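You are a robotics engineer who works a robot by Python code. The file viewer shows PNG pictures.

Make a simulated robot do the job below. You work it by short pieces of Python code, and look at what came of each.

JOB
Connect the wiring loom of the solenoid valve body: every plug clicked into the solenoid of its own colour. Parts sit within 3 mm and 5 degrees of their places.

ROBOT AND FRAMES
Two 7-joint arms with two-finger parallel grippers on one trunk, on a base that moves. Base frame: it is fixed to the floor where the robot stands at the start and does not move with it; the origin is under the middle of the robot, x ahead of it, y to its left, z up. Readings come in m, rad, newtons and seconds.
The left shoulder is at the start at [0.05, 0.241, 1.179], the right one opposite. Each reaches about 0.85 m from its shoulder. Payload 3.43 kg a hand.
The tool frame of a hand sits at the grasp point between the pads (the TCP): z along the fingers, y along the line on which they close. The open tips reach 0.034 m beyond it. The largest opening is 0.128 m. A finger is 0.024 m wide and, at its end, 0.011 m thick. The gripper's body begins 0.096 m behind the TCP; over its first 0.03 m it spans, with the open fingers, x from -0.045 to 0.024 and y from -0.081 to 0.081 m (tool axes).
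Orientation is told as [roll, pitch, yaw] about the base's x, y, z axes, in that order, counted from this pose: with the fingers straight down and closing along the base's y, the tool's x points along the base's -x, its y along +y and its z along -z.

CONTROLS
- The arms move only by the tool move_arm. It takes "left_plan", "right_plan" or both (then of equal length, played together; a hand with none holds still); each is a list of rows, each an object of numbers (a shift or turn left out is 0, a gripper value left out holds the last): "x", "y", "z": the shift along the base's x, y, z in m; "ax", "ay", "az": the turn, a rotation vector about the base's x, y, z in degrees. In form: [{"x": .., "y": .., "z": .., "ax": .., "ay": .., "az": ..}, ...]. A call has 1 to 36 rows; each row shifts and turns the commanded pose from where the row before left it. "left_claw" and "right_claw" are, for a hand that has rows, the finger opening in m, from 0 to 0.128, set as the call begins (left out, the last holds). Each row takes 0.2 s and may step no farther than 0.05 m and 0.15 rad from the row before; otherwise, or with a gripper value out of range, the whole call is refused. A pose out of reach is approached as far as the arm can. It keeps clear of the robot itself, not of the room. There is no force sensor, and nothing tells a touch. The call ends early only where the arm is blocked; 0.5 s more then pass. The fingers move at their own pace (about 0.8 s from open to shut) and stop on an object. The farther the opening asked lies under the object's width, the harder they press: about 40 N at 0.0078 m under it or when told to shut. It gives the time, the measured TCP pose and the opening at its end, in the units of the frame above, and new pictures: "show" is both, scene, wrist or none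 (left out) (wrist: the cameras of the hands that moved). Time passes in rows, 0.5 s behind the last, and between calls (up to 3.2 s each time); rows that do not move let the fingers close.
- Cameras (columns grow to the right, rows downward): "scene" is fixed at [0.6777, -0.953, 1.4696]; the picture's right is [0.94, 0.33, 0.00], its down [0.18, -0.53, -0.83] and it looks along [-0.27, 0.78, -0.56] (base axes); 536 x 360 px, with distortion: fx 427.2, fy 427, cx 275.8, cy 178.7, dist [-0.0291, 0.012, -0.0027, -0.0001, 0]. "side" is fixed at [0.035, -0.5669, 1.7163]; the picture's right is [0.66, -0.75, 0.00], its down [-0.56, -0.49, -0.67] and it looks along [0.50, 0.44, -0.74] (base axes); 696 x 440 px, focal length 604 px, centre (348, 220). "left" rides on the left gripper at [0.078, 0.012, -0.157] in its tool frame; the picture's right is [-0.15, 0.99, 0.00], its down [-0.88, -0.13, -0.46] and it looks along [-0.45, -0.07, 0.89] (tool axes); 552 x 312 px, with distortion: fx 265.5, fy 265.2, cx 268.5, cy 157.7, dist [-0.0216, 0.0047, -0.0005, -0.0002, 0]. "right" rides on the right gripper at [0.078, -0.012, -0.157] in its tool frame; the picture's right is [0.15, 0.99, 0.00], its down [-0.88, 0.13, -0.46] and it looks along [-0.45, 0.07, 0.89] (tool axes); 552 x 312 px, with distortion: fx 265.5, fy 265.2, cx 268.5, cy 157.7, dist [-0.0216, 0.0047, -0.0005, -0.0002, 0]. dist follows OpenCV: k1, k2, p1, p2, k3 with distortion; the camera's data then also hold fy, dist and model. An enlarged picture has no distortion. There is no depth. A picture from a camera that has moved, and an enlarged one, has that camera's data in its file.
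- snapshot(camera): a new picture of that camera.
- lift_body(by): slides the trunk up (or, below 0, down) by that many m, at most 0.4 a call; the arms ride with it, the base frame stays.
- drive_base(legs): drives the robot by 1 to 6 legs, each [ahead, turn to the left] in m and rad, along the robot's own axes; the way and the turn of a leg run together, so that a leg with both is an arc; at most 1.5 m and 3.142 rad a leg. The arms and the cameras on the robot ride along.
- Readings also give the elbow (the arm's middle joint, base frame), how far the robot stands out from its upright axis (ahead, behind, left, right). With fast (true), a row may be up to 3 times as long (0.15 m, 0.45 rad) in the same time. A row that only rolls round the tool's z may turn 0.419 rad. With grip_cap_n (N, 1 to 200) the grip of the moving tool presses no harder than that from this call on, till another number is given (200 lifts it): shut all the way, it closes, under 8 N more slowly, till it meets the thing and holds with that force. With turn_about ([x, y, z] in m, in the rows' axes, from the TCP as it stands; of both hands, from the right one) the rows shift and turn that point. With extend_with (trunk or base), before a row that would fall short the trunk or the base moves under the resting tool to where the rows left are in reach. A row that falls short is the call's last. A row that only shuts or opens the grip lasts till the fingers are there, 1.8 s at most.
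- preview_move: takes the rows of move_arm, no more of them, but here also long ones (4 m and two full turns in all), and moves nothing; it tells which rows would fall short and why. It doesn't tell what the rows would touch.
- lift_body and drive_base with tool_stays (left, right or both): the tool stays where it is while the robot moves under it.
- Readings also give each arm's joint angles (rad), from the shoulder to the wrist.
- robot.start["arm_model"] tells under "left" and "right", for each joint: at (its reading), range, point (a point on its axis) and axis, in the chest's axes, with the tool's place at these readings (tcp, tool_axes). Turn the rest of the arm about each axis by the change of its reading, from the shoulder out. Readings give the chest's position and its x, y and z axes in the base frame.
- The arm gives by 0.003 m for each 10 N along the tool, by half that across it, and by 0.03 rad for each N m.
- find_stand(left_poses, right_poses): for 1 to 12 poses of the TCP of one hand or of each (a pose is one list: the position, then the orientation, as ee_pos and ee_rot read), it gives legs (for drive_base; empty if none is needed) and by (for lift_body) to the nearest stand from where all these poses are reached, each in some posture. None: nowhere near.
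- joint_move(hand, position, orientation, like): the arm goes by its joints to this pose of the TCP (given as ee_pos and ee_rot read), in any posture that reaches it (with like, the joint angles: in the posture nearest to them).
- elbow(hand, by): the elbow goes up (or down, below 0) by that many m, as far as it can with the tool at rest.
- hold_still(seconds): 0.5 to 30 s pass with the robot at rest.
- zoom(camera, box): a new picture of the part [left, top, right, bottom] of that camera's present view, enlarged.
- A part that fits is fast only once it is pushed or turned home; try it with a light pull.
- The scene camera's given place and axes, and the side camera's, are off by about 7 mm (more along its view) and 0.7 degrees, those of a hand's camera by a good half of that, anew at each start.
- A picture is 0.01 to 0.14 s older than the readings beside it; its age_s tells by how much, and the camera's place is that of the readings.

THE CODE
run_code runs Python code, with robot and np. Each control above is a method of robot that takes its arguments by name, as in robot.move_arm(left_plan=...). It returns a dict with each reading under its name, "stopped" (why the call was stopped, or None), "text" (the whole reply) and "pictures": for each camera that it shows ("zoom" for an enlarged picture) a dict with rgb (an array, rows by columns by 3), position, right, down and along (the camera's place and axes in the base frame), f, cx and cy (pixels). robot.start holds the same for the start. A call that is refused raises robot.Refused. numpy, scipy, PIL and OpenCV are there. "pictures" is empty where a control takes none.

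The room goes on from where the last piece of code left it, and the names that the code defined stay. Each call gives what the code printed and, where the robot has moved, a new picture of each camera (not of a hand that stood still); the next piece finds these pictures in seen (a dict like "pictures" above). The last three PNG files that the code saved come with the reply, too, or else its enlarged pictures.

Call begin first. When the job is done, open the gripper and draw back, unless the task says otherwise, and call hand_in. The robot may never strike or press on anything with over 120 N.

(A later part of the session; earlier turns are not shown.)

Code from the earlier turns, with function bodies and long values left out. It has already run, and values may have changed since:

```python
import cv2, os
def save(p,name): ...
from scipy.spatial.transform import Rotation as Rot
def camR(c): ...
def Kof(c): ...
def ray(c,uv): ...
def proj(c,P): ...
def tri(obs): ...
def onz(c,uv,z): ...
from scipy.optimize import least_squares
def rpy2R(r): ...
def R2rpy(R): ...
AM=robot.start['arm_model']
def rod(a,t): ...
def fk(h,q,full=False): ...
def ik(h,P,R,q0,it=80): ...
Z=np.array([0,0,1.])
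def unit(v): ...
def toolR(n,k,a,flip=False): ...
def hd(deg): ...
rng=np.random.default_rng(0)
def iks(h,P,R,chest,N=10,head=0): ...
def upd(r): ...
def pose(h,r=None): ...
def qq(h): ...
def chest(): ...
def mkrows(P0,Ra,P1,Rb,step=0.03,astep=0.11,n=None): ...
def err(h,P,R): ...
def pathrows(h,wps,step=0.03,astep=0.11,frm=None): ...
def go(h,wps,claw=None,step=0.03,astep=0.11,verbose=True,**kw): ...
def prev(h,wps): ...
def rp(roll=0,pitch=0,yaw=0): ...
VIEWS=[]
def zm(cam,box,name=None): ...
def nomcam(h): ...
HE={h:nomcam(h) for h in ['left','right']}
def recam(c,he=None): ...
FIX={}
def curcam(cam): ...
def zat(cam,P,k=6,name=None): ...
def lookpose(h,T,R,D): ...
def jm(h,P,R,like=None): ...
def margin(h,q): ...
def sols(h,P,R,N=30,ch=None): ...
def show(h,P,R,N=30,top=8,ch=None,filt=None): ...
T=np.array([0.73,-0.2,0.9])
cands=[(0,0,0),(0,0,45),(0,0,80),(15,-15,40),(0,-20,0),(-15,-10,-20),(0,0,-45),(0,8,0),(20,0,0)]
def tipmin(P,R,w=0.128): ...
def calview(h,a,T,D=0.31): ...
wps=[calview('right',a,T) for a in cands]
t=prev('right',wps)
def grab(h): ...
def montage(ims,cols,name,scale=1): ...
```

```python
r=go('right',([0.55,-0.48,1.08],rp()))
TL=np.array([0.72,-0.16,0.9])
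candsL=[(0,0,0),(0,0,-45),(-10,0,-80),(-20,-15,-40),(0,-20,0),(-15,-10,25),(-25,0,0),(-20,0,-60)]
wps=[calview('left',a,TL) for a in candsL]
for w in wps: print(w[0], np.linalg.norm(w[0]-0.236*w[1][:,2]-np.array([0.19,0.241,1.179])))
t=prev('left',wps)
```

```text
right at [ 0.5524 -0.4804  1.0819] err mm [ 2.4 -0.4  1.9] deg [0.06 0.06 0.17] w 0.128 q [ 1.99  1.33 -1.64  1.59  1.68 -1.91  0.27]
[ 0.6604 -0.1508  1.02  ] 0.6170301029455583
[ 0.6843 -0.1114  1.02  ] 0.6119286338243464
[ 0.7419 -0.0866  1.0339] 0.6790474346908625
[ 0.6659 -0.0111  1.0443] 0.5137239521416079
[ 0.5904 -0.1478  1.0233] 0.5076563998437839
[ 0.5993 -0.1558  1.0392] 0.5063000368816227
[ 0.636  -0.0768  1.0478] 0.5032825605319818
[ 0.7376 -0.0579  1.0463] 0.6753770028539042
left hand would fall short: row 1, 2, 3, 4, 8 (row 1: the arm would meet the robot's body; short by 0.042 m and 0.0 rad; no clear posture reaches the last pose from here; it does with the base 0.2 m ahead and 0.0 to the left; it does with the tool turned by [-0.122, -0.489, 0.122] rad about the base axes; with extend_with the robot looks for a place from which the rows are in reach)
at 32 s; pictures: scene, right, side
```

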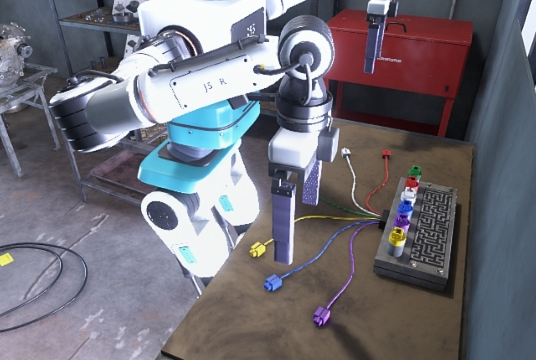

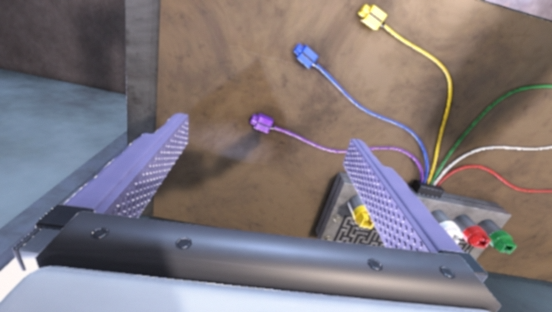

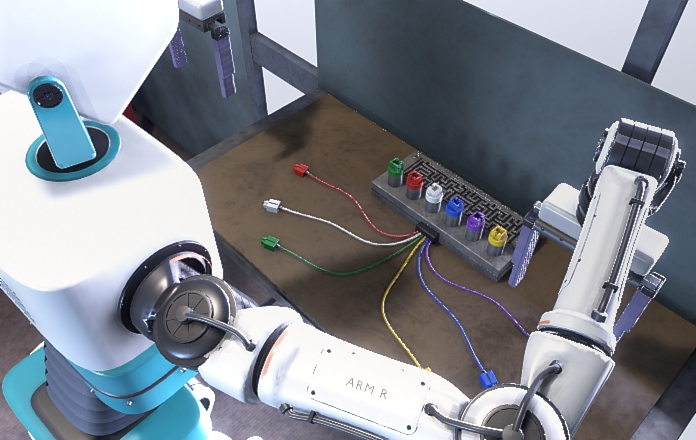

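```python
TL=np.array([0.72,-0.14,0.9])
candsL=[(-25,0,0),(-15,-10,25),(0,-20,0),(-10,-8,0),(-10,-15,-35),(-5,-25,-65),(-30,-20,-10),(-10,-35,0)]
wps=[calview('left',a,TL) for a in candsL]
for w in wps: print(w[0], np.linalg.norm(w[0]-0.236*w[1][:,2]-np.array([0.19,0.241,1.179])))
for w in wps:
    t=prev('left',w)
    if 'every row' in t['text']:
        r=go('left',w)
        if r['stopped']:break
        grab('left')
montage([v['imgs'][0] for v in VIEWS if v['cam']=='left'],3,'m.png',0.8)
```

```text
[ 0.636  -0.0568  1.0478] 0.4949447994316442
[ 0.5993 -0.1358  1.0392] 0.4923528712590393
[ 0.5904 -0.1278  1.0233] 0.49250863241629406
[ 0.6251 -0.1024  1.0351] 0.5109805943636055
[ 0.6449 -0.0374  1.0333] 0.48431730450676064
[0.679  0.0201 1.0284] 0.48549602242299283
[0.5574 0.0347 1.0544] 0.33526802460690025
[ 0.4708 -0.0757  1.032 ] 0.31565058213553515
every row is in reach
left at [ 0.6368 -0.0562  1.0471] err mm [ 0.8  0.6 -0.7] deg [ 0.42 -0.   -0.11] w 0.128 q [ 1.68  0.26 -1.47  1.38  1.84 -1.32  1.12]
every row is in reach
left at [ 0.5987 -0.1378  1.0389] err mm [-0.6 -2.  -0.3] deg [ 0.13 -0.03  0.17] w 0.128 q [ 1.85 -0.08 -1.63  1.4   1.6  -1.36  1.91]
every row is in reach
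left at [ 0.5922 -0.1287  1.0223] err mm [ 1.8 -0.9 -1. ] deg [-0.   -0.34 -0.06] w 0.128 q [ 1.91 -0.17 -1.71  1.4   1.57 -1.43  1.57]
every row is in reach
left at [ 0.6236 -0.1031  1.0364] err mm [-1.5 -0.7  1.3] deg [ 0.03 -0.19  0.06] w 0.128 q [ 1.8   0.   -1.6   1.3   1.71 -1.4   1.29]
every row is in reach
left at [ 0.6463 -0.0375  1.0333] err mm [ 1.4 -0.1 -0. ] deg [-0.11 -0.01  0.03] w 0.128 q [ 1.72  0.26 -1.53  1.44  1.71 -1.35  0.56]
every row is in reach
left at [0.6791 0.0207 1.0279] err mm [ 0.1  0.6 -0.5] deg [-0.02 -0.19 -0.12] w 0.128 q [ 1.62  0.45 -1.45  1.44  1.75 -1.3  -0.17]
every row is in reach
left at [0.558  0.0326 1.0524] err mm [ 0.6 -2.1 -2. ] deg [-0.15 -0.09 -0.02] w 0.128 q [ 1.66  0.79 -1.45  2.12  1.63 -1.08  1.09]
every row is in reach
left at [ 0.4709 -0.0732  1.0304] err mm [ 0.1  2.5 -1.6] deg [ 0.03 -0.29  0.07] w 0.128 q [ 1.92  0.   -1.62  2.19  1.22 -1.55  2.18]
at 46 s; pictures: scene, left, side, m.png
```

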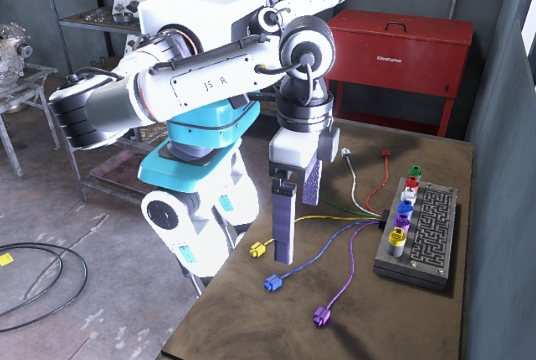

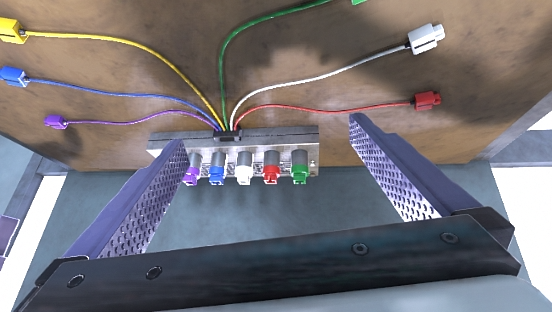

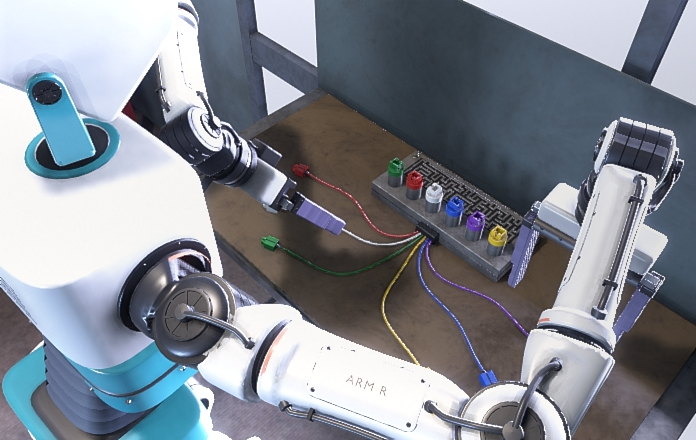

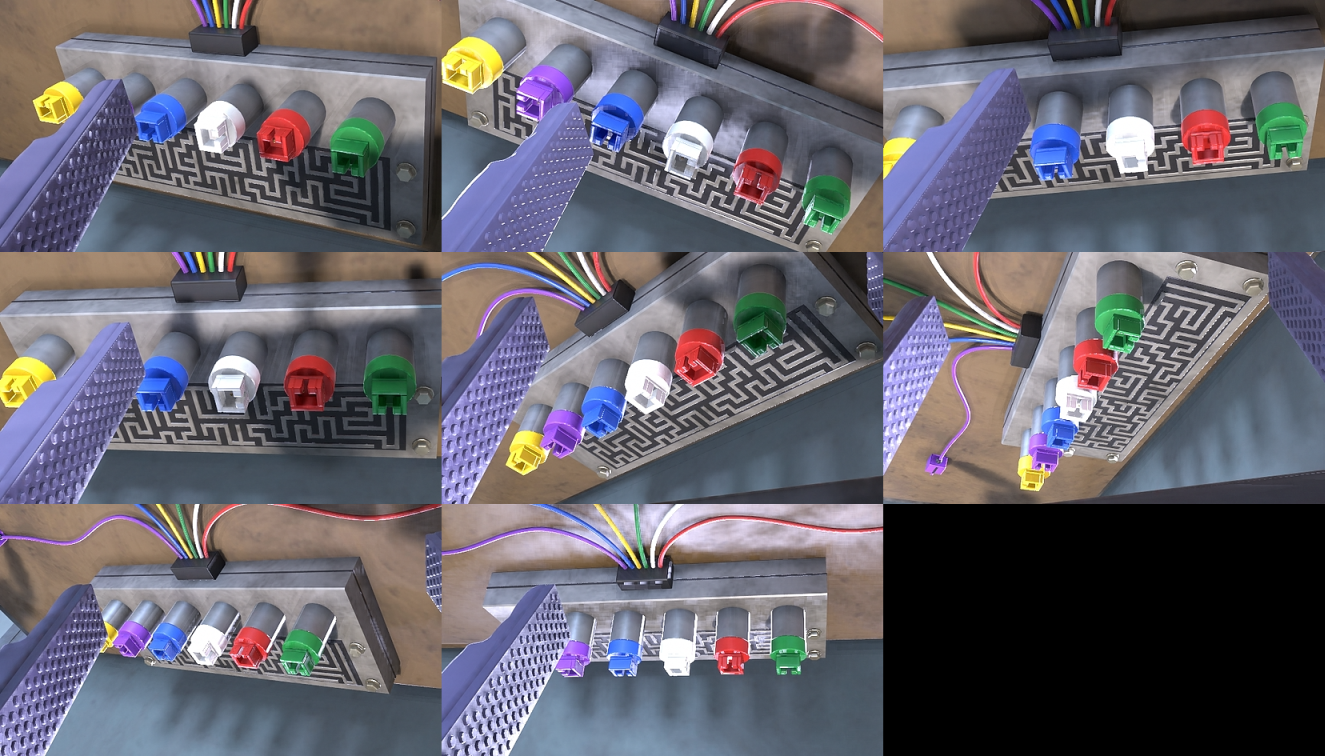

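```python
r=go('left',([0.52,0.2,1.08],rp()))
for cam in ['scene','side']:
    v={'cam':cam,'imgs':[zat(cam,[0.735,-0.2,0.9],2.5)]+[zat(cam,[0.735,y,0.905],6) for y in(-0.29,-0.2,-0.11)]}
    VIEWS.append(v)
def setpose(c,p,R):
    d=dict(c);d.update(position=p,right=R[:,0],down=R[:,1],along=R[:,2]);return d
for v in VIEWS:
    c=v['imgs'][0];v['cp']=(np.array(c['position']),camR(c))
def ortho(v,z,x0=0.66,x1=0.82,y0=-0.37,y1=-0.03,res=0.00025):
    xs=np.arange(x0,x1,res);ys=np.arange(y0,y1,res)
    X,Y=np.meshgrid(xs,ys,indexing='ij');P=np.stack([X,Y,np.full_like(X,z)],-1)
    p,R=v['cp'];q=(P-p)@R;out=np.zeros(X.shape+(3,),np.uint8)
    for c in v['imgs']:
        u=(q[...,0]/q[...,2]*c['f']+c['cx']).astype(np.float32);w=(q[...,1]/q[...,2]*c['f']+c['cy']).astype(np.float32)
        H,W=c['rgb'].shape[:2];m=(u>1)&(u<W-2)&(w>1)&(w<H-2)
        im=cv2.remap(c['rgb'],u,w,cv2.INTER_LINEAR);out[m]=im[m]
    return out
O=[ortho(v,0.897) for v in VIEWS]
montage(O,4,'m.png',0.3)
```

```text
left at [0.5196 0.1998 1.0774] err mm [-0.4 -0.2 -2.6] deg [-0.4  -0.17 -0.12] w 0.128 q [ 1.87  0.87 -1.46  2.02  1.9  -1.78  1.19]
at 49 s; pictures: scene, left, side, m.png
```

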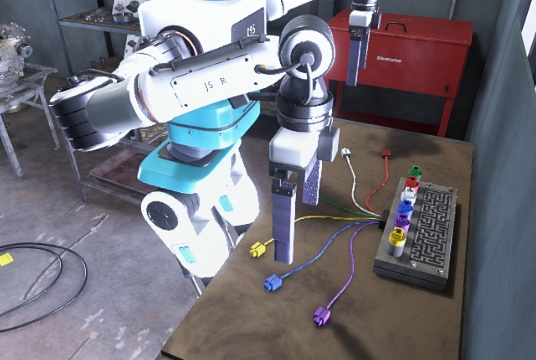

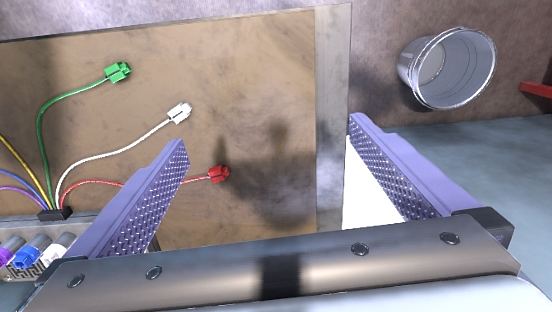

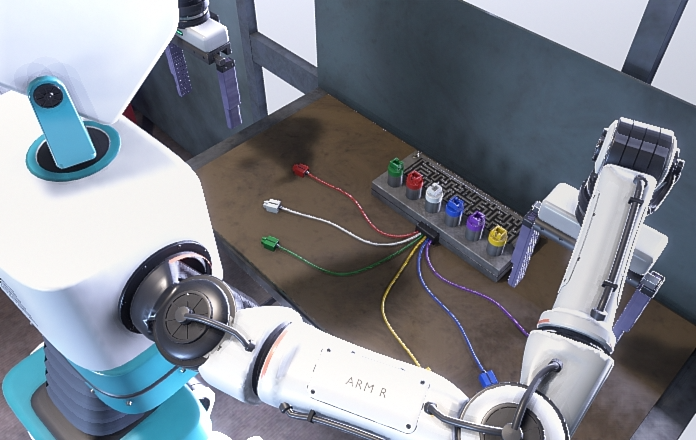

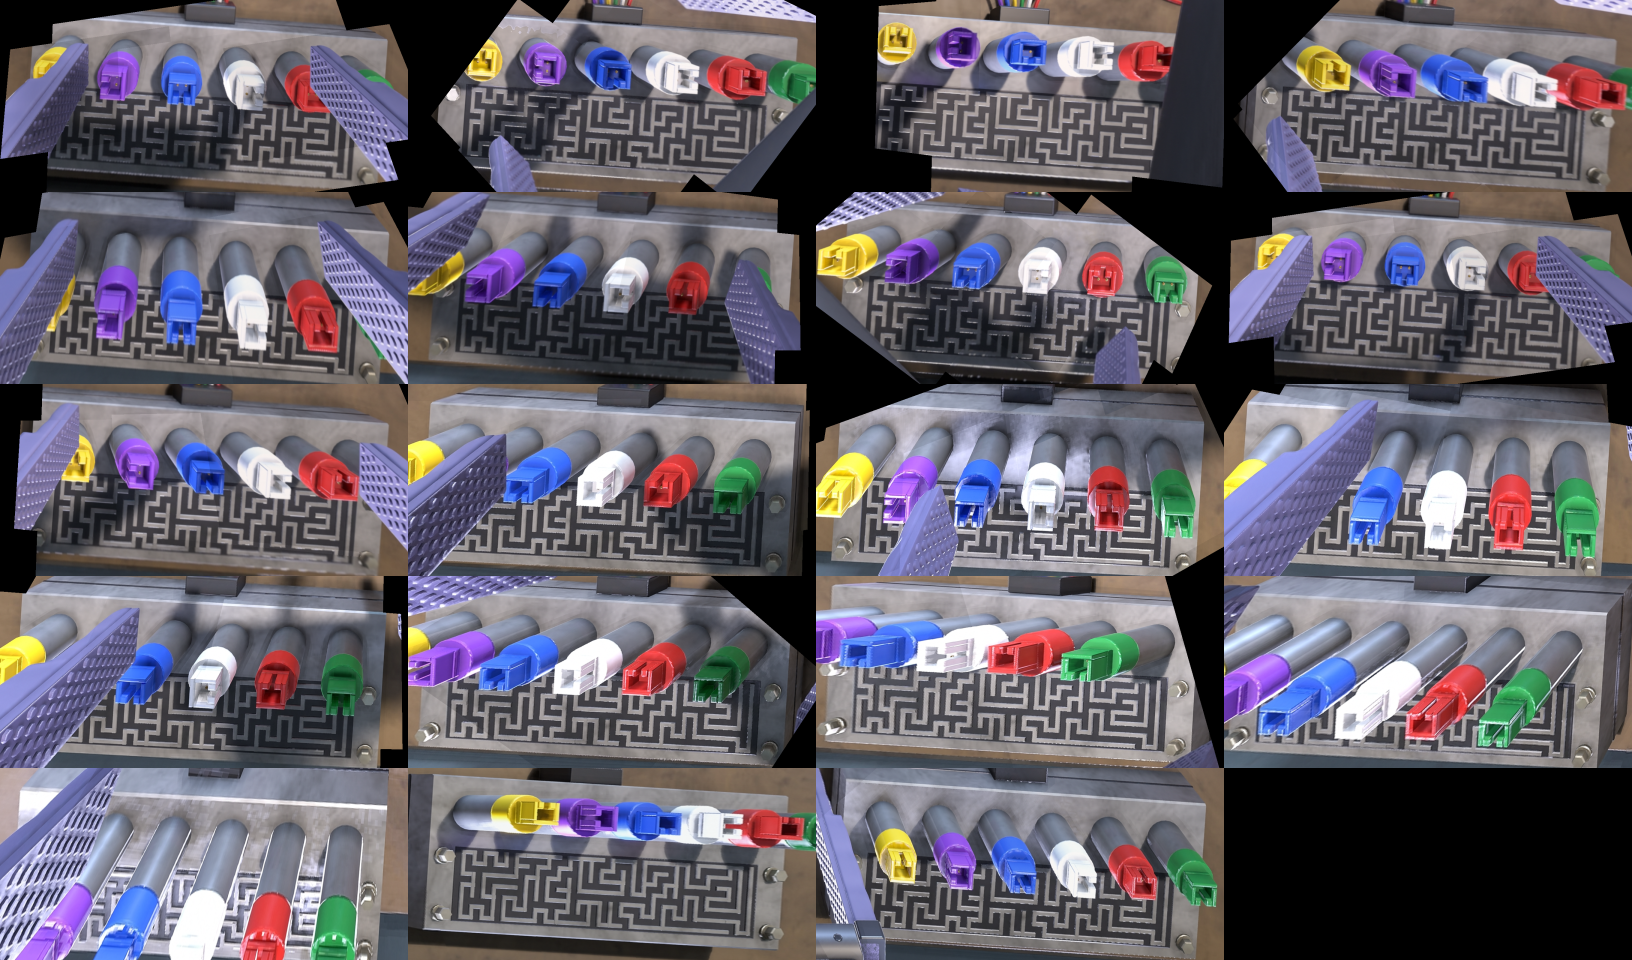

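```python
X0,Y0,RES=0.66,-0.37,0.00025
def prep(o):
    g=cv2.cvtColor(o,cv2.COLOR_RGB2GRAY).astype(np.float32)
    g=cv2.GaussianBlur(g,(0,0),2);m=cv2.GaussianBlur(g,(0,0),16);s=np.sqrt(cv2.GaussianBlur((g-m)**2,(0,0),16))+4
    return (g-m)/s
def subpk(M):
    _,mx,_,(j,i)=cv2.minMaxLoc(M)
    if i in(0,M.shape[0]-1) or j in(0,M.shape[1]-1): return None
    di=(M[i-1,j]-M[i+1,j])/(2*(M[i-1,j]-2*mx+M[i+1,j]));dj=(M[i,j-1]-M[i,j+1])/(2*(M[i,j-1]-2*mx+M[i,j+1]))
    return i+di,j+dj,mx
def matchall(z,ref,grid,S,hw=36,thr=0.72):
    G=[prep(ortho(v,z)) for v in VIEWS];obs=[]
    for vi,g in enumerate(G):
        L=[]
        for pi,(i,j) in enumerate(grid):
            tp=G[ref][i-hw:i+hw+1,j-hw:j+hw+1]
            a,b=max(0,i-hw-S),max(0,j-hw-S);w=g[a:i+hw+S+1,b:j+hw+S+1]
            pk=subpk(cv2.matchTemplate(w,tp,cv2.TM_CCOEFF_NORMED))
            if pk and pk[2]>thr: L.append((pi,a+hw+pk[0],b+hw+pk[1],i,j))
        if len(L)<6: print(vi,'few',len(L));continue
        L=np.array(L);Hm,inl=cv2.estimateAffine2D(L[:,3:5].astype(np.float32),L[:,1:3].astype(np.float32),ransacReprojThreshold=3)
        L=L[inl[:,0]>0];p,R=VIEWS[vi]['cp']
        for l in L:
            q=R.T@(np.array([X0+l[1]*RES,Y0+l[2]*RES,z])-p);obs.append((vi,int(l[0]),q[0]/q[2],q[1]/q[2]))
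        print(vi,len(L),((L[:,1:3]-L[:,3:5]).mean(0)*RES*1000).round(2),end='; ')
    return np.array(obs)
grid=[(int(i+ (j-130)*0.06),j) for i in range(280,470,45) for j in range(170,1150,50)]
o=O[17].copy()
for i,j in grid: cv2.circle(o,(j,i),4,(255,0,0),-1)
save(o,'m.png')
obs=matchall(0.897,17,grid,60)
```

```text
0 77 [7.39 4.5 ]; 1 88 [5.63 7.14]; 2 90 [2.94 7.52]; 3 84 [7.82 8.94]; 4 36 [9.24 4.51]; 5 62 [8.3  1.95]; 6 78 [5.77 2.38]; 7 86 [7.06 4.51]; 8 74 [7.83 5.57]; 9 61 [11.29  0.36]; 10 31 [11.84  3.23]; 11 31 [12.62  0.46]; 12 48 [10.37  0.21]; 13 61 [ 7.78 -2.99]; 14 75 [ 4.18 -4.77]; 15 13 [11.09 -4.99]; 16 4 [14.69  2.44]; 17 100 [-0. -0.]; 18 54 [6.91 4.28];
at 49 s; pictures: m.png
```

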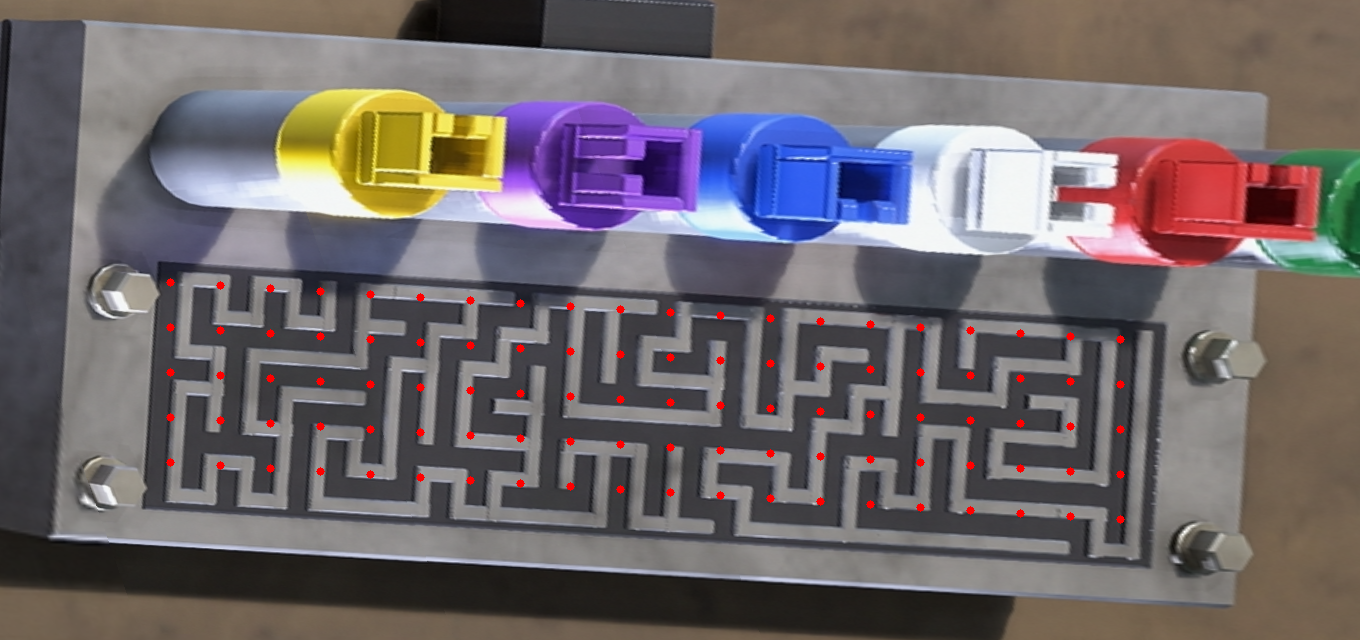

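```python
NOMFIX={k:(np.array(robot.start['pictures'][k]['position']),camR(robot.start['pictures'][k])) for k in['scene','side']}
for k in NOMFIX:
    U,_,Vt=np.linalg.svd(NOMFIX[k][1]);NOMFIX[k]=(NOMFIX[k][0],U@Vt)
def rv(x): return Rot.from_rotvec(x).as_matrix()
def runBA(obs,grid,z0):
    nv=len(VIEWS);npnt=len(grid)
    vi=obs[:,0].astype(int);pi=obs[:,1].astype(int)
    P0=np.array([[X0+i*RES,Y0+j*RES] for i,j in grid])
    def unpack(x):
        he={h:(nomcam(h)[0]+x[6*i:6*i+3],nomcam(h)[1]@rv(x[6*i+3:6*i+6])) for i,h in enumerate(['left','right'])}
        d=x[12:12+6*nv].reshape(nv,6);cps=[]
        for v,dd in zip(VIEWS,d):
            if 'tool' in v:
                p=v['tool'][0]+dd[:3];R=rv(dd[3:])@v['tool'][1];t,Rc=he[v['cam']];cps.append((p+R@t,R@Rc))
            else: cps.append((NOMFIX[v['cam']][0]+dd[:3],rv(dd[3:])@NOMFIX[v['cam']][1]))
        z=z0+x[12+6*nv];P=np.c_[P0+x[13+6*nv:].reshape(-1,2),np.full(npnt,z)]
        return he,d,cps,P
    sig=np.array([[.001]*3+[.003]*3 if 'tool' in v else [.007]*3+[.012]*3 for v in VIEWS])
    def f(x):
        he,d,cps,P=unpack(x)
        cp=np.array([c[0] for c in cps])[vi];cR=np.array([c[1] for c in cps])[vi]
        q=np.einsum('nji,nj->ni',cR,P[pi]-cp)
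        e=(q[:,:2]/q[:,2:]-obs[:,2:])*q[:,2:]/0.0003
        return np.r_[e.ravel(),(d/sig).ravel(),x[:12]/np.array(([.004]*3+[.007]*3)*2),x[13+6*nv:]/0.05]
    s=least_squares(f,np.zeros(13+6*nv+2*npnt),x_scale=0.001,max_nfev=15)
    he,d,cps,P=unpack(s.x);cov=np.linalg.inv(s.jac.T@s.jac)
    print('\nrms mm',np.sqrt(np.mean(s.fun[:2*len(obs)]**2))*0.3,'z',P[0,2],'+-',np.sqrt(cov[12+6*nv,12+6*nv]))
    print('he',(s.x[:12]*1000).round(1),'\n+-',(np.sqrt(np.diag(cov))[:12]*1000).round(1));print((d*1000).round(1))
    return he,cps,P
he,cps,PM=runBA(obs[obs[:,0]!=16],grid,0.897)
```

```text
rms mm 0.10204036288636667 z 0.8987039354493848 +- 0.0011429824984800431
he [ 2.1  0.8  1.6  2.5  5.3  6.3  5.  -0.8 -3.6 -0.6  1.7 -6.2] 
+- [1.1 1.1 1.7 1.8 2.4 2.4 0.8 0.8 1.6 1.6 2.  2.6]
[[ 0.2  0.1 -0.2  0.2  1.4  0.9]
 [ 0.2  0.3  0.4 -0.3 -0.6 -0.7]
 [ 0.5 -0.2  1.5  3.3 -1.6 -0.9]
 [-0.7 -0.5  0.3 -0.1  1.5  0.4]
 [ 0.9  0.1 -0.7  0.1  0.5  1.1]
 [-0.4 -0.  -0.4  0.9  0.2  0.9]
 [ 0.3 -0.4 -0.  -0.1  0.3  0.1]
 [-0.1  0.3 -0.3 -0.2  0.7 -0.7]
 [-0.6 -0.1 -0.3 -0.7 -1.1  0.5]
 [-0.5 -0.8 -0.1 -0.1  0.9 -1.5]
 [-0.1  0.3  0.4  2.  -0.3 -1.1]
 [-0.7 -0.1  0.1 -1.   1.4  2. ]
 [ 0.6  0.5 -0.7 -1.7  0.5 -0.1]
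 [-0.6  0.5  0.4 -0.6 -0.3 -0.6]
 [ 0.  -0.5 -0.3 -0.2 -0.8 -0.2]
 [ 0.6  0.1  0.2  1.  -1.2  2. ]
 [ 0.  -0.   0.   0.  -0.  -0. ]
 [-0.2  5.5 -9.7  9.3 -2.8 -3.8]
 [ 1.   7.7 -4.5 -5.4 -2.1  0.4]]
at 49 s; pictures: none, as the robot has not moved
```

```python
def applyBA(he,cps):
    global HE
    HE=he
    for v,c in zip(VIEWS,cps):
        v['cp']=c;v['imgs']=[setpose(i,*c) for i in v['imgs']]
        if 'tool' not in v: FIX[v['cam']]=c
applyBA(he,cps)
grid2=[(int(round((p[0]-X0)/RES)),int(round((p[1]-Y0)/RES))) for p in PM]
obs=matchall(PM[0,2],17,grid2,16,thr=0.7)
he,cps,PM=runBA(obs,grid2,PM[0,2]);applyBA(he,cps)
ZM=PM[0,2];MAZE=ortho(VIEWS[17],ZM)
ims=[]
for vi in [1,2,7,6,13,18]:
    ims.append(ortho(VIEWS[vi],0.948,0.685,0.73,-0.34,-0.06,0.0002))
montage(ims,1,'m.png')
```

```text
0 77 [-0.01 -0.01]; 1 91 [0.01 0.01]; 2 90 [-0. -0.]; 3 87 [ 0.01 -0.01]; 4 37 [-0.02 -0.11]; 5 64 [0. 0.]; 6 71 [-0.   -0.02]; 7 87 [ 0.   -0.01]; 8 73 [ 0.01 -0.01]; 9 61 [0.   0.01]; 10 34 [-0.   -0.09]; 11 30 [-0.02  0.03]; 12 51 [-0.    0.04]; 13 66 [-0.    0.02]; 14 78 [-0.   -0.01]; 15 14 [-0.05 -0.03]; 16 12 [-1.93  1.34]; 17 100 [-0. -0.]; 18 58 [-0.01  0.01]; 
rms mm 0.09645311013555201 z 0.8985819099199783 +- 0.0010973843378444678
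he [ 2.4  0.4  1.4  2.1  6.1  6.3  5.2 -0.7 -3.9 -0.3  1.6 -6.5] 
+- [1.  1.  1.7 1.7 2.3 2.2 0.8 0.8 1.6 1.6 2.  2.5]
[[ 0.3  0.1 -0.2  0.2  1.6  1. ]
 [ 0.2  0.3  0.4 -0.1 -0.3 -0.6]
 [ 0.6 -0.2  1.5  3.2 -1.1 -0.6]
 [-0.7 -0.6  0.3  0.1  1.6  0.6]
 [ 0.7  0.7 -0.5 -1.3  0.8 -0.9]
 [-0.5 -0.1 -0.3  1.2  0.2  1.4]
 [ 0.3 -0.4 -0.2 -0.5 -0.3 -0.1]
 [-0.   0.2 -0.4  0.1  0.7 -0.4]
 [-0.7 -0.2 -0.3 -0.7 -1.1  0.6]
 [-0.6 -0.6 -0.1 -0.3  1.  -1.3]
 [ 0.   0.4  0.1  2.4 -0.3 -1. ]
 [-0.9 -0.3  0.  -0.5  1.1  3.4]
 [ 0.4  0.4 -0.6 -1.4  0.4  0.7]
 [-0.5  0.7  0.4 -0.6 -0.1 -1.1]
 [ 0.1 -0.3 -0.2  0.1 -0.5 -0.4]
 [ 0.5  0.4  0.2  0.8 -1.1  1.6]
 [ 0.7 -0.5  0.3  0.3 -0.6 -1.3]
 [ 0.3  4.7 -9.1  9.2 -2.3 -3.5]
 [ 1.2  5.5 -5.2 -4.1 -2.4  1.9]]
at 49 s; pictures: m.png
```

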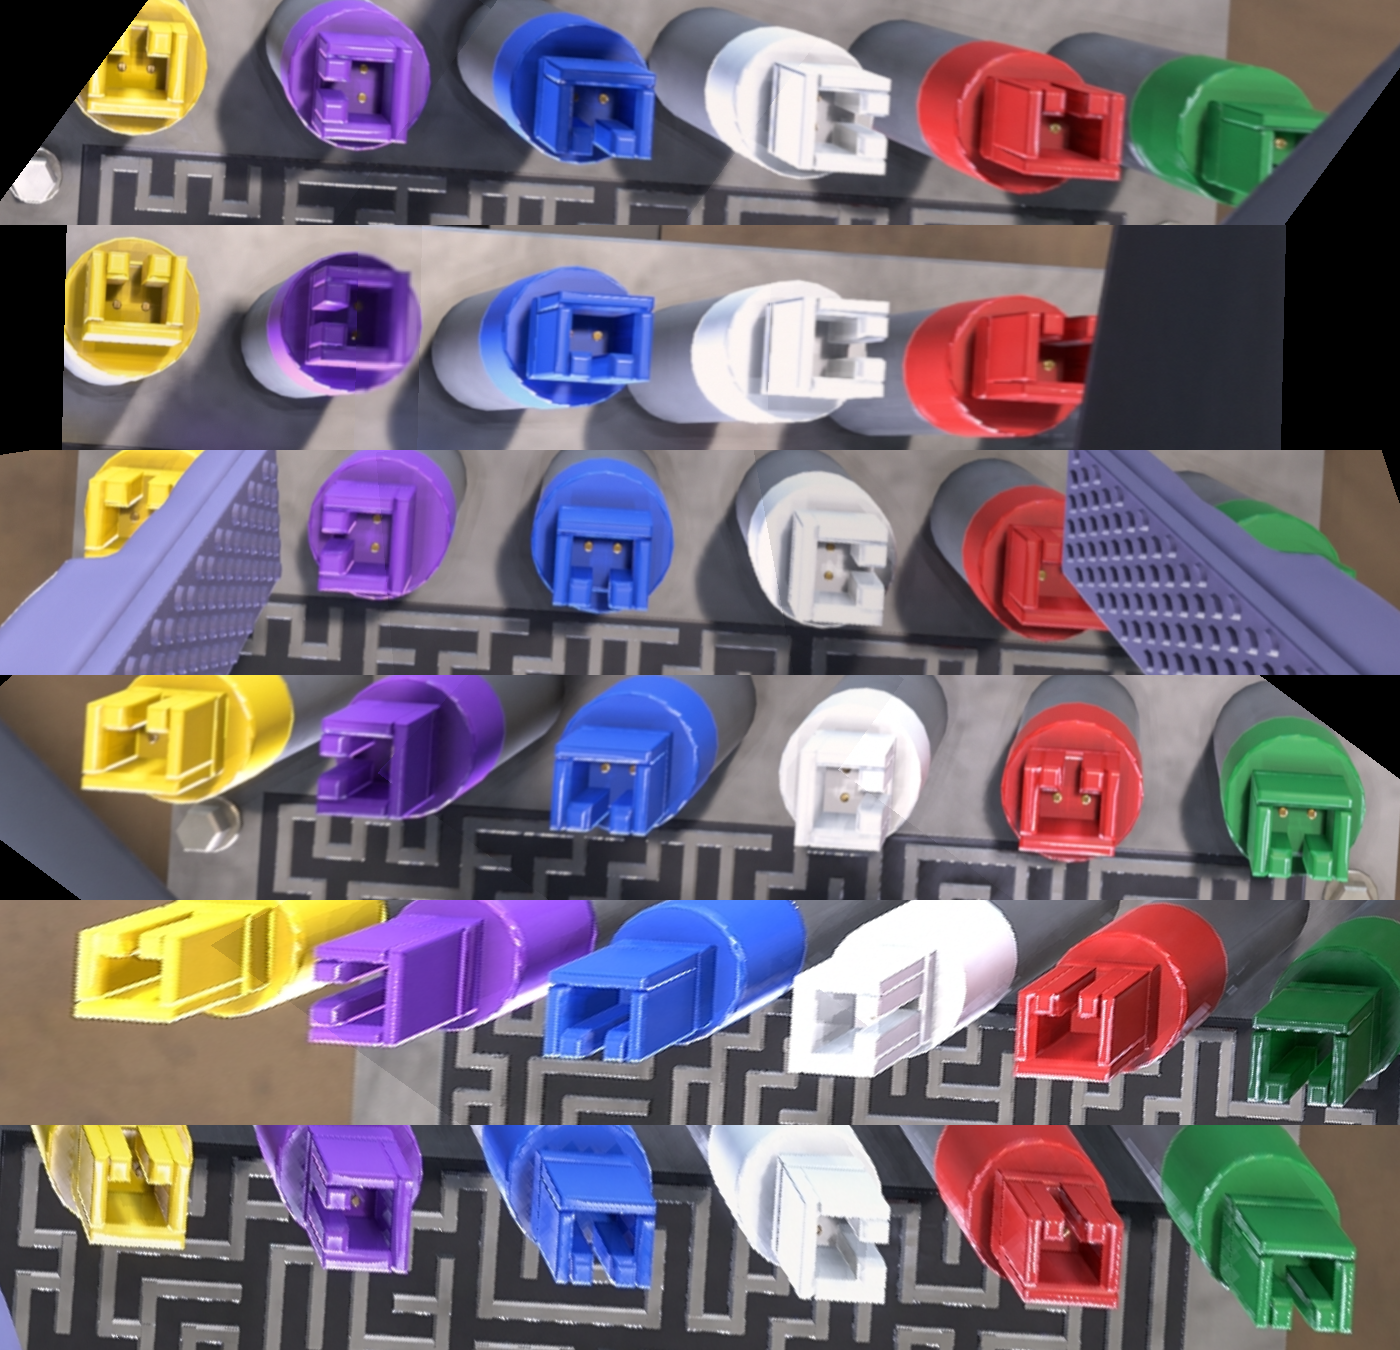

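```python
from scipy.ndimage import map_coordinates
from scipy.optimize import minimize
COL=['yellow','purple','blue','white','red','green']
KD={'yellow':180,'purple':-90,'blue':0,'white':90,'red':180,'green':0}
def pproj(c,P):
    q=(np.asarray(P)-c['position'])@camR(c);return np.stack([q[...,0]/q[...,2]*c['f']+c['cx'],q[...,1]/q[...,2]*c['f']+c['cy']],-1)
def patch(c,O,e1,e2,half=0.015,res=0.0001):
    t=np.arange(-half,half+1e-9,res);A,B=np.meshgrid(t,t);P=O+A[...,None]*e1+B[...,None]*e2
    uv=pproj(c,P).astype(np.float32);return cv2.remap(c['rgb'],uv[...,0],uv[...,1],cv2.INTER_CUBIC)
def bestimg(v,P):
    b=None
    for c in v['imgs']:
        u=pproj(c,P);H,W=c['rgb'].shape[:2];m=c['f']*0.013/np.linalg.norm(P-c['position'])
        if m<u[0]<W-m and m<u[1]<H-m and (b is None or c['f']>b['f']): b=c
    return b
def sockc(x,i): return np.array([x[0],x[1],x[2]])+hd(90+x[3])*x[4]*(i-2.5)
xs=np.array([0.7093,-0.196,0.9495,-3.6,0.0467])
def sockmont(xs,vs):
    ims=[]
    for i,cn in enumerate(COL):
        for vi in vs:
            O_=sockc(xs,i);c=bestimg(VIEWS[vi],O_);k=hd(xs[3]+KD[cn]);s=np.cross(Z,k)
            im=patch(c,O_,-s,-k,0.013,0.000125) if c else np.zeros((209,209,3),np.uint8)
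            for a,b in[(0.010,0.0085),(0.0065,0.005)]:
                for sx in(-1,1):
                    for sy in(-1,1): cv2.circle(im,(int(round(104+sx*a/0.000125)),int(round(104+sy*b/0.000125))),2,(255,0,255) if cn!='purple' else (0,255,0),-1)
            ims.append(im)
    montage(ims,len(vs),'m.png')
sockmont(xs,[1,2,3,6,9,14,17,18])
```

```text
at 49 s; pictures: m.png
```

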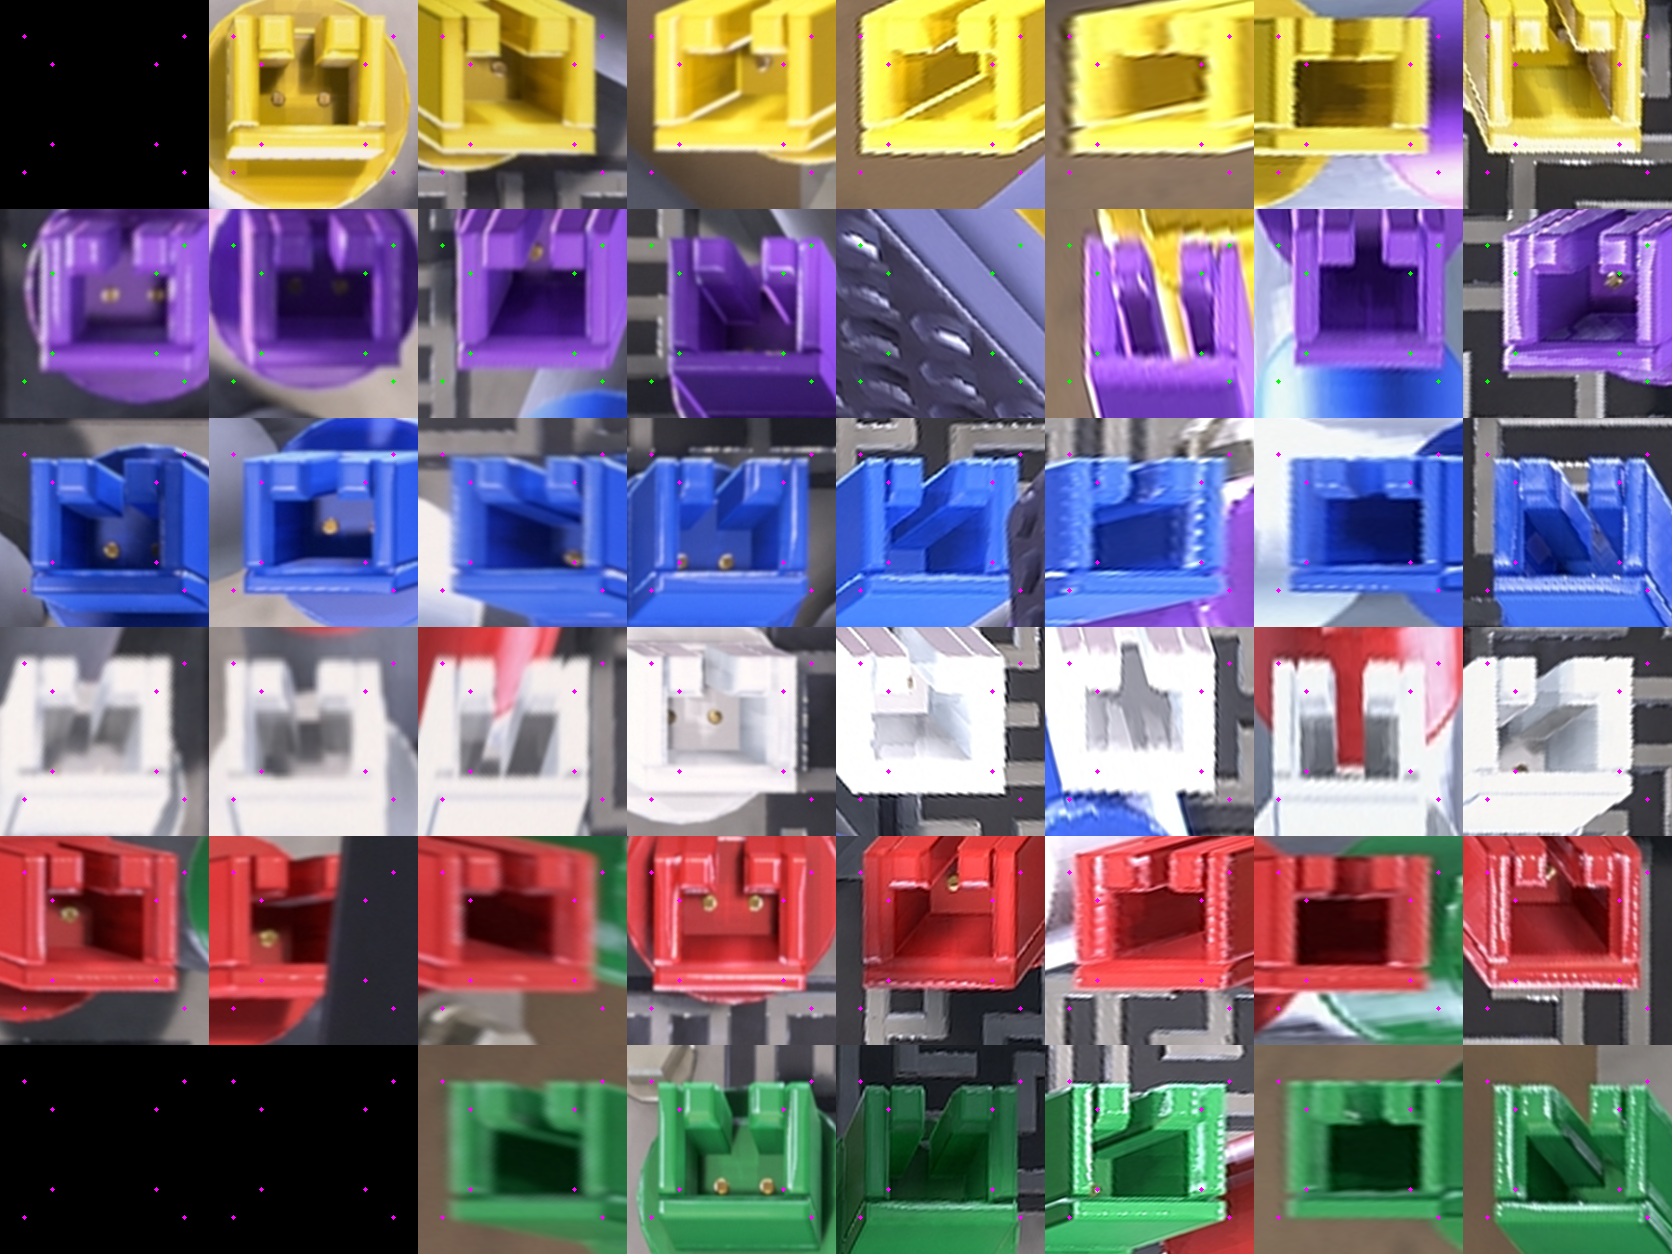

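```python
xs=np.array([0.7079,-0.1962,0.9495,-3.72,0.0468])
PV=[]
Pb=np.array([0.502,-0.441,0.875])
for a,D in [((0,25,0),0.26),((0,0,65),0.24),((0,-20,-25),0.26)]:
    w=lookpose('right',Pb,rp(*a),D);print(w[0],tipmin(*w))
    t=prev('right',w)
    if 'every row' in t['text']:
        go('right',w);PV.append(zat('right',Pb,6))
PV.append(zat('scene',Pb,8))
montage(PV,2,'m.png',1.4)
```

```text
[ 0.4988 -0.4465  0.9532] 0.9172878235425237
every row is in reach
right at [ 0.4965 -0.445   0.9517] err mm [-2.3  1.5 -1.5] deg [-0.16  0.1   0.07] w 0.128 q [ 1.78  1.23 -1.87  1.59  1.78 -1.88  0.36]
[ 0.4944 -0.467   0.9268] 0.8927814487457739
every row is in reach
right at [ 0.4947 -0.4679  0.926 ] err mm [ 0.3 -0.9 -0.8] deg [-0.15 -0.06  0.09] w 0.128 q [ 1.73  1.58 -1.77  1.93  1.55 -1.53 -0.78]
[ 0.4475 -0.4217  0.928 ] 0.8919750781479037
every row is in reach
right at [ 0.4489 -0.4217  0.9291] err mm [ 1.4 -0.   1.1] deg [-0.31 -0.17 -0.17] w 0.128 q [ 1.8   1.88 -1.9   2.48  1.13 -1.39  1.08]
at 56 s; pictures: scene, right, side, m.png
```

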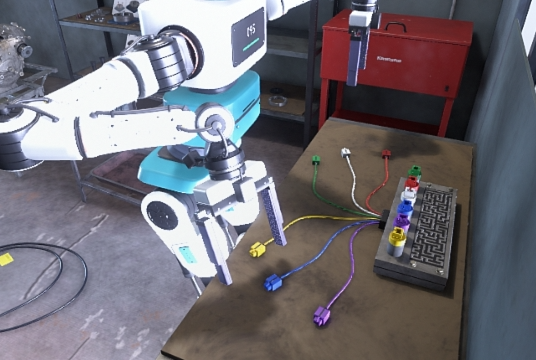

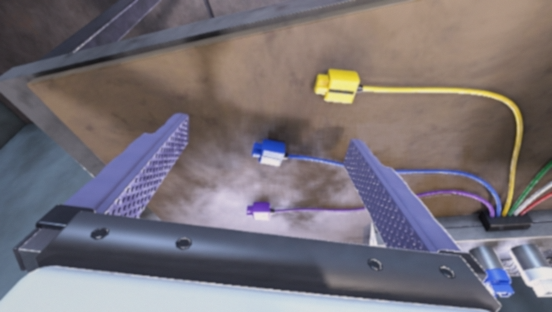

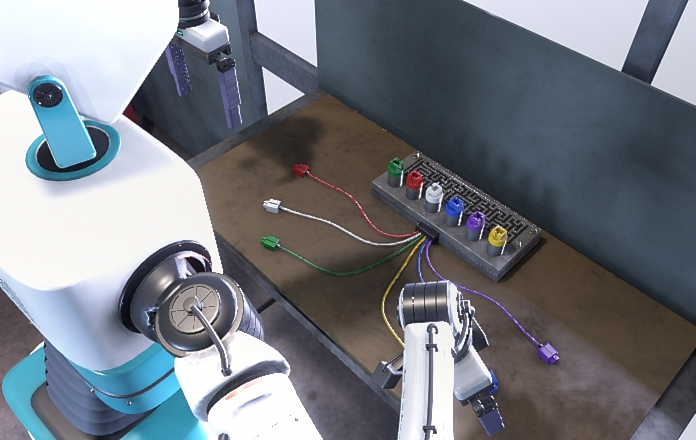

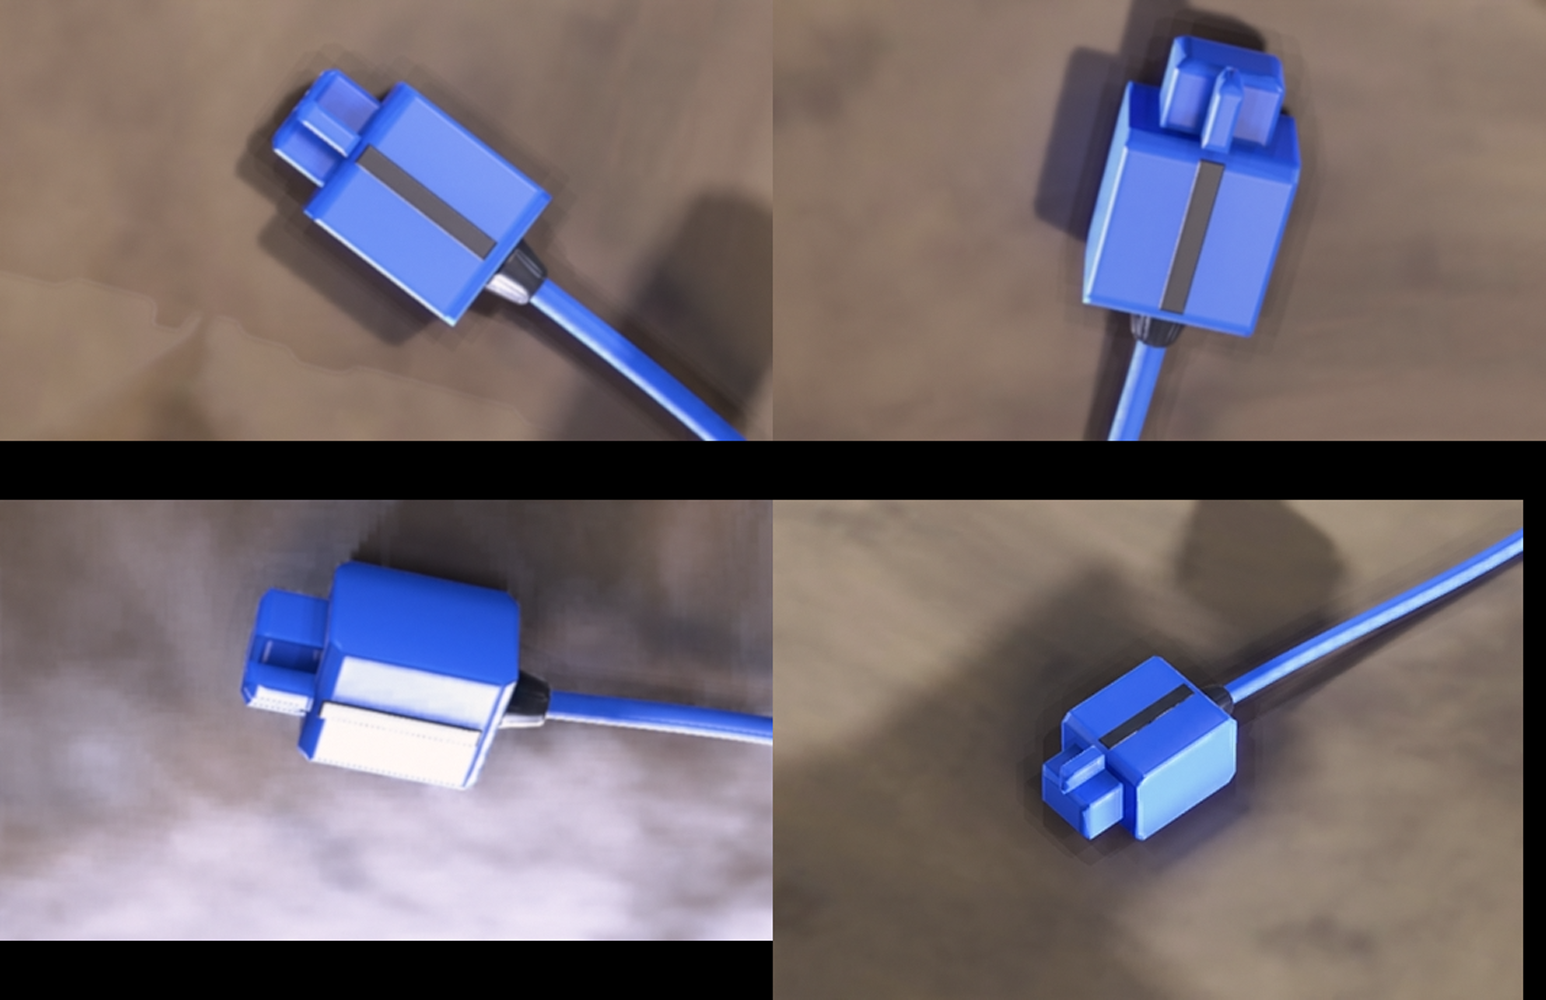

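```python
def m2(i,uv,cols=2,W=552,H=357,sc_=1.4): return ((uv[0]+.5)/sc_-.5-i%cols*W,(uv[1]+.5)/sc_-.5-i//cols*H)
print([p['rgb'].shape for p in PV])
A=tri([(PV[0],m2(0,(363,153.5))),(PV[1],m2(1,(1213.5,162))),(PV[3],m2(3,(1103,743)))]);B=tri([(PV[0],m2(0,(489.5,251))),(PV[1],m2(1,(1174,310.5))),(PV[3],m2(3,(1189,688)))])
print(A,B,np.linalg.norm(A[0]-B[0]))
from scipy.spatial import ConvexHull
def cbox(lo,hi,ch):
    V=[]
    for i in(0,1):
        for j in(0,1):
            for k in(0,1):
                c=np.array([(lo,hi)[i][0],(lo,hi)[j][1],(lo,hi)[k][2]],float);sg=np.array([1-2*i,1-2*j,1-2*k])*ch
                for m in([0,1,1],[1,0,1],[1,1,0]): V.append(c+sg*m)
    return np.array(V)
# plug frame columns [n,s,k]; origin = body centre; mm
DIM=dict(L=22,W=20,H=16,nl=9,nw=12,nh=9,kw=3,kh=3,ch=1.0,sl=19,sw=3)
def plugparts(D=None):
    D=D or DIM;L,W,H=D['L']/2,D['W']/2,D['H']/2
    return [cbox((-L,-W,-H),(L,W,H),D['ch'])/1000,cbox((L-1,-D['nw']/2,-D['nh']/2),(L+D['nl'],D['nw']/2,D['nh']/2),0.8)/1000,
            cbox((L-1,-D['kw']/2,0),(L+D['nl'],D['kw']/2,D['nh']/2+D['kh']),0.7)/1000]
def stripe(D=None):
    D=D or DIM;return np.array([[a*D['sl']/2,b*D['sw']/2,D['H']/2+0.1] for a,b in[(-1,-1),(1,-1),(1,1),(-1,1)]])/1000
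def frame(n,k): n=unit(n);k=unit(k-np.dot(k,n)*n);return np.array([n,np.cross(k,n),k]).T
def hullidx(uv): return cv2.convexHull(uv.astype(np.float32),returnPoints=False)[:,0]
def draw(c,polys,col=(255,255,0),im=None,up=1.5):
    im=cv2.resize(c['rgb'],None,fx=up,fy=up,interpolation=cv2.INTER_CUBIC) if im is None else im
    for V in polys:
        uv=pproj(c,V);uv=(uv[hullidx(uv)]+.5)*up-.5
        cv2.polylines(im,[np.round(uv*16).astype(np.int32)],True,col,1,cv2.LINE_AA,4)
    return im
def plugworld(P,R,D=None): return [P+V@R.T for V in plugparts(D)+[stripe(D)]]
Rp=frame(A[0]-B[0]-Z*(A[0]-B[0])[2],Z);Pp=(A[0]+B[0])/2-Z*0.008
montage([draw(c,plugworld(Pp,Rp)) for c in PV],2,'m.png')
```

```text
[(315, 552, 3), (315, 552, 3), (315, 552, 3), (357, 536, 3)]
(array([ 0.495 , -0.4451,  0.8759]), [0.0006, 0.0016, 0.0016]) (array([ 0.5042, -0.4287,  0.8753]), [0.0006, 0.0015, 0.0017]) 0.018836661446661546
at 56 s; pictures: m.png
```

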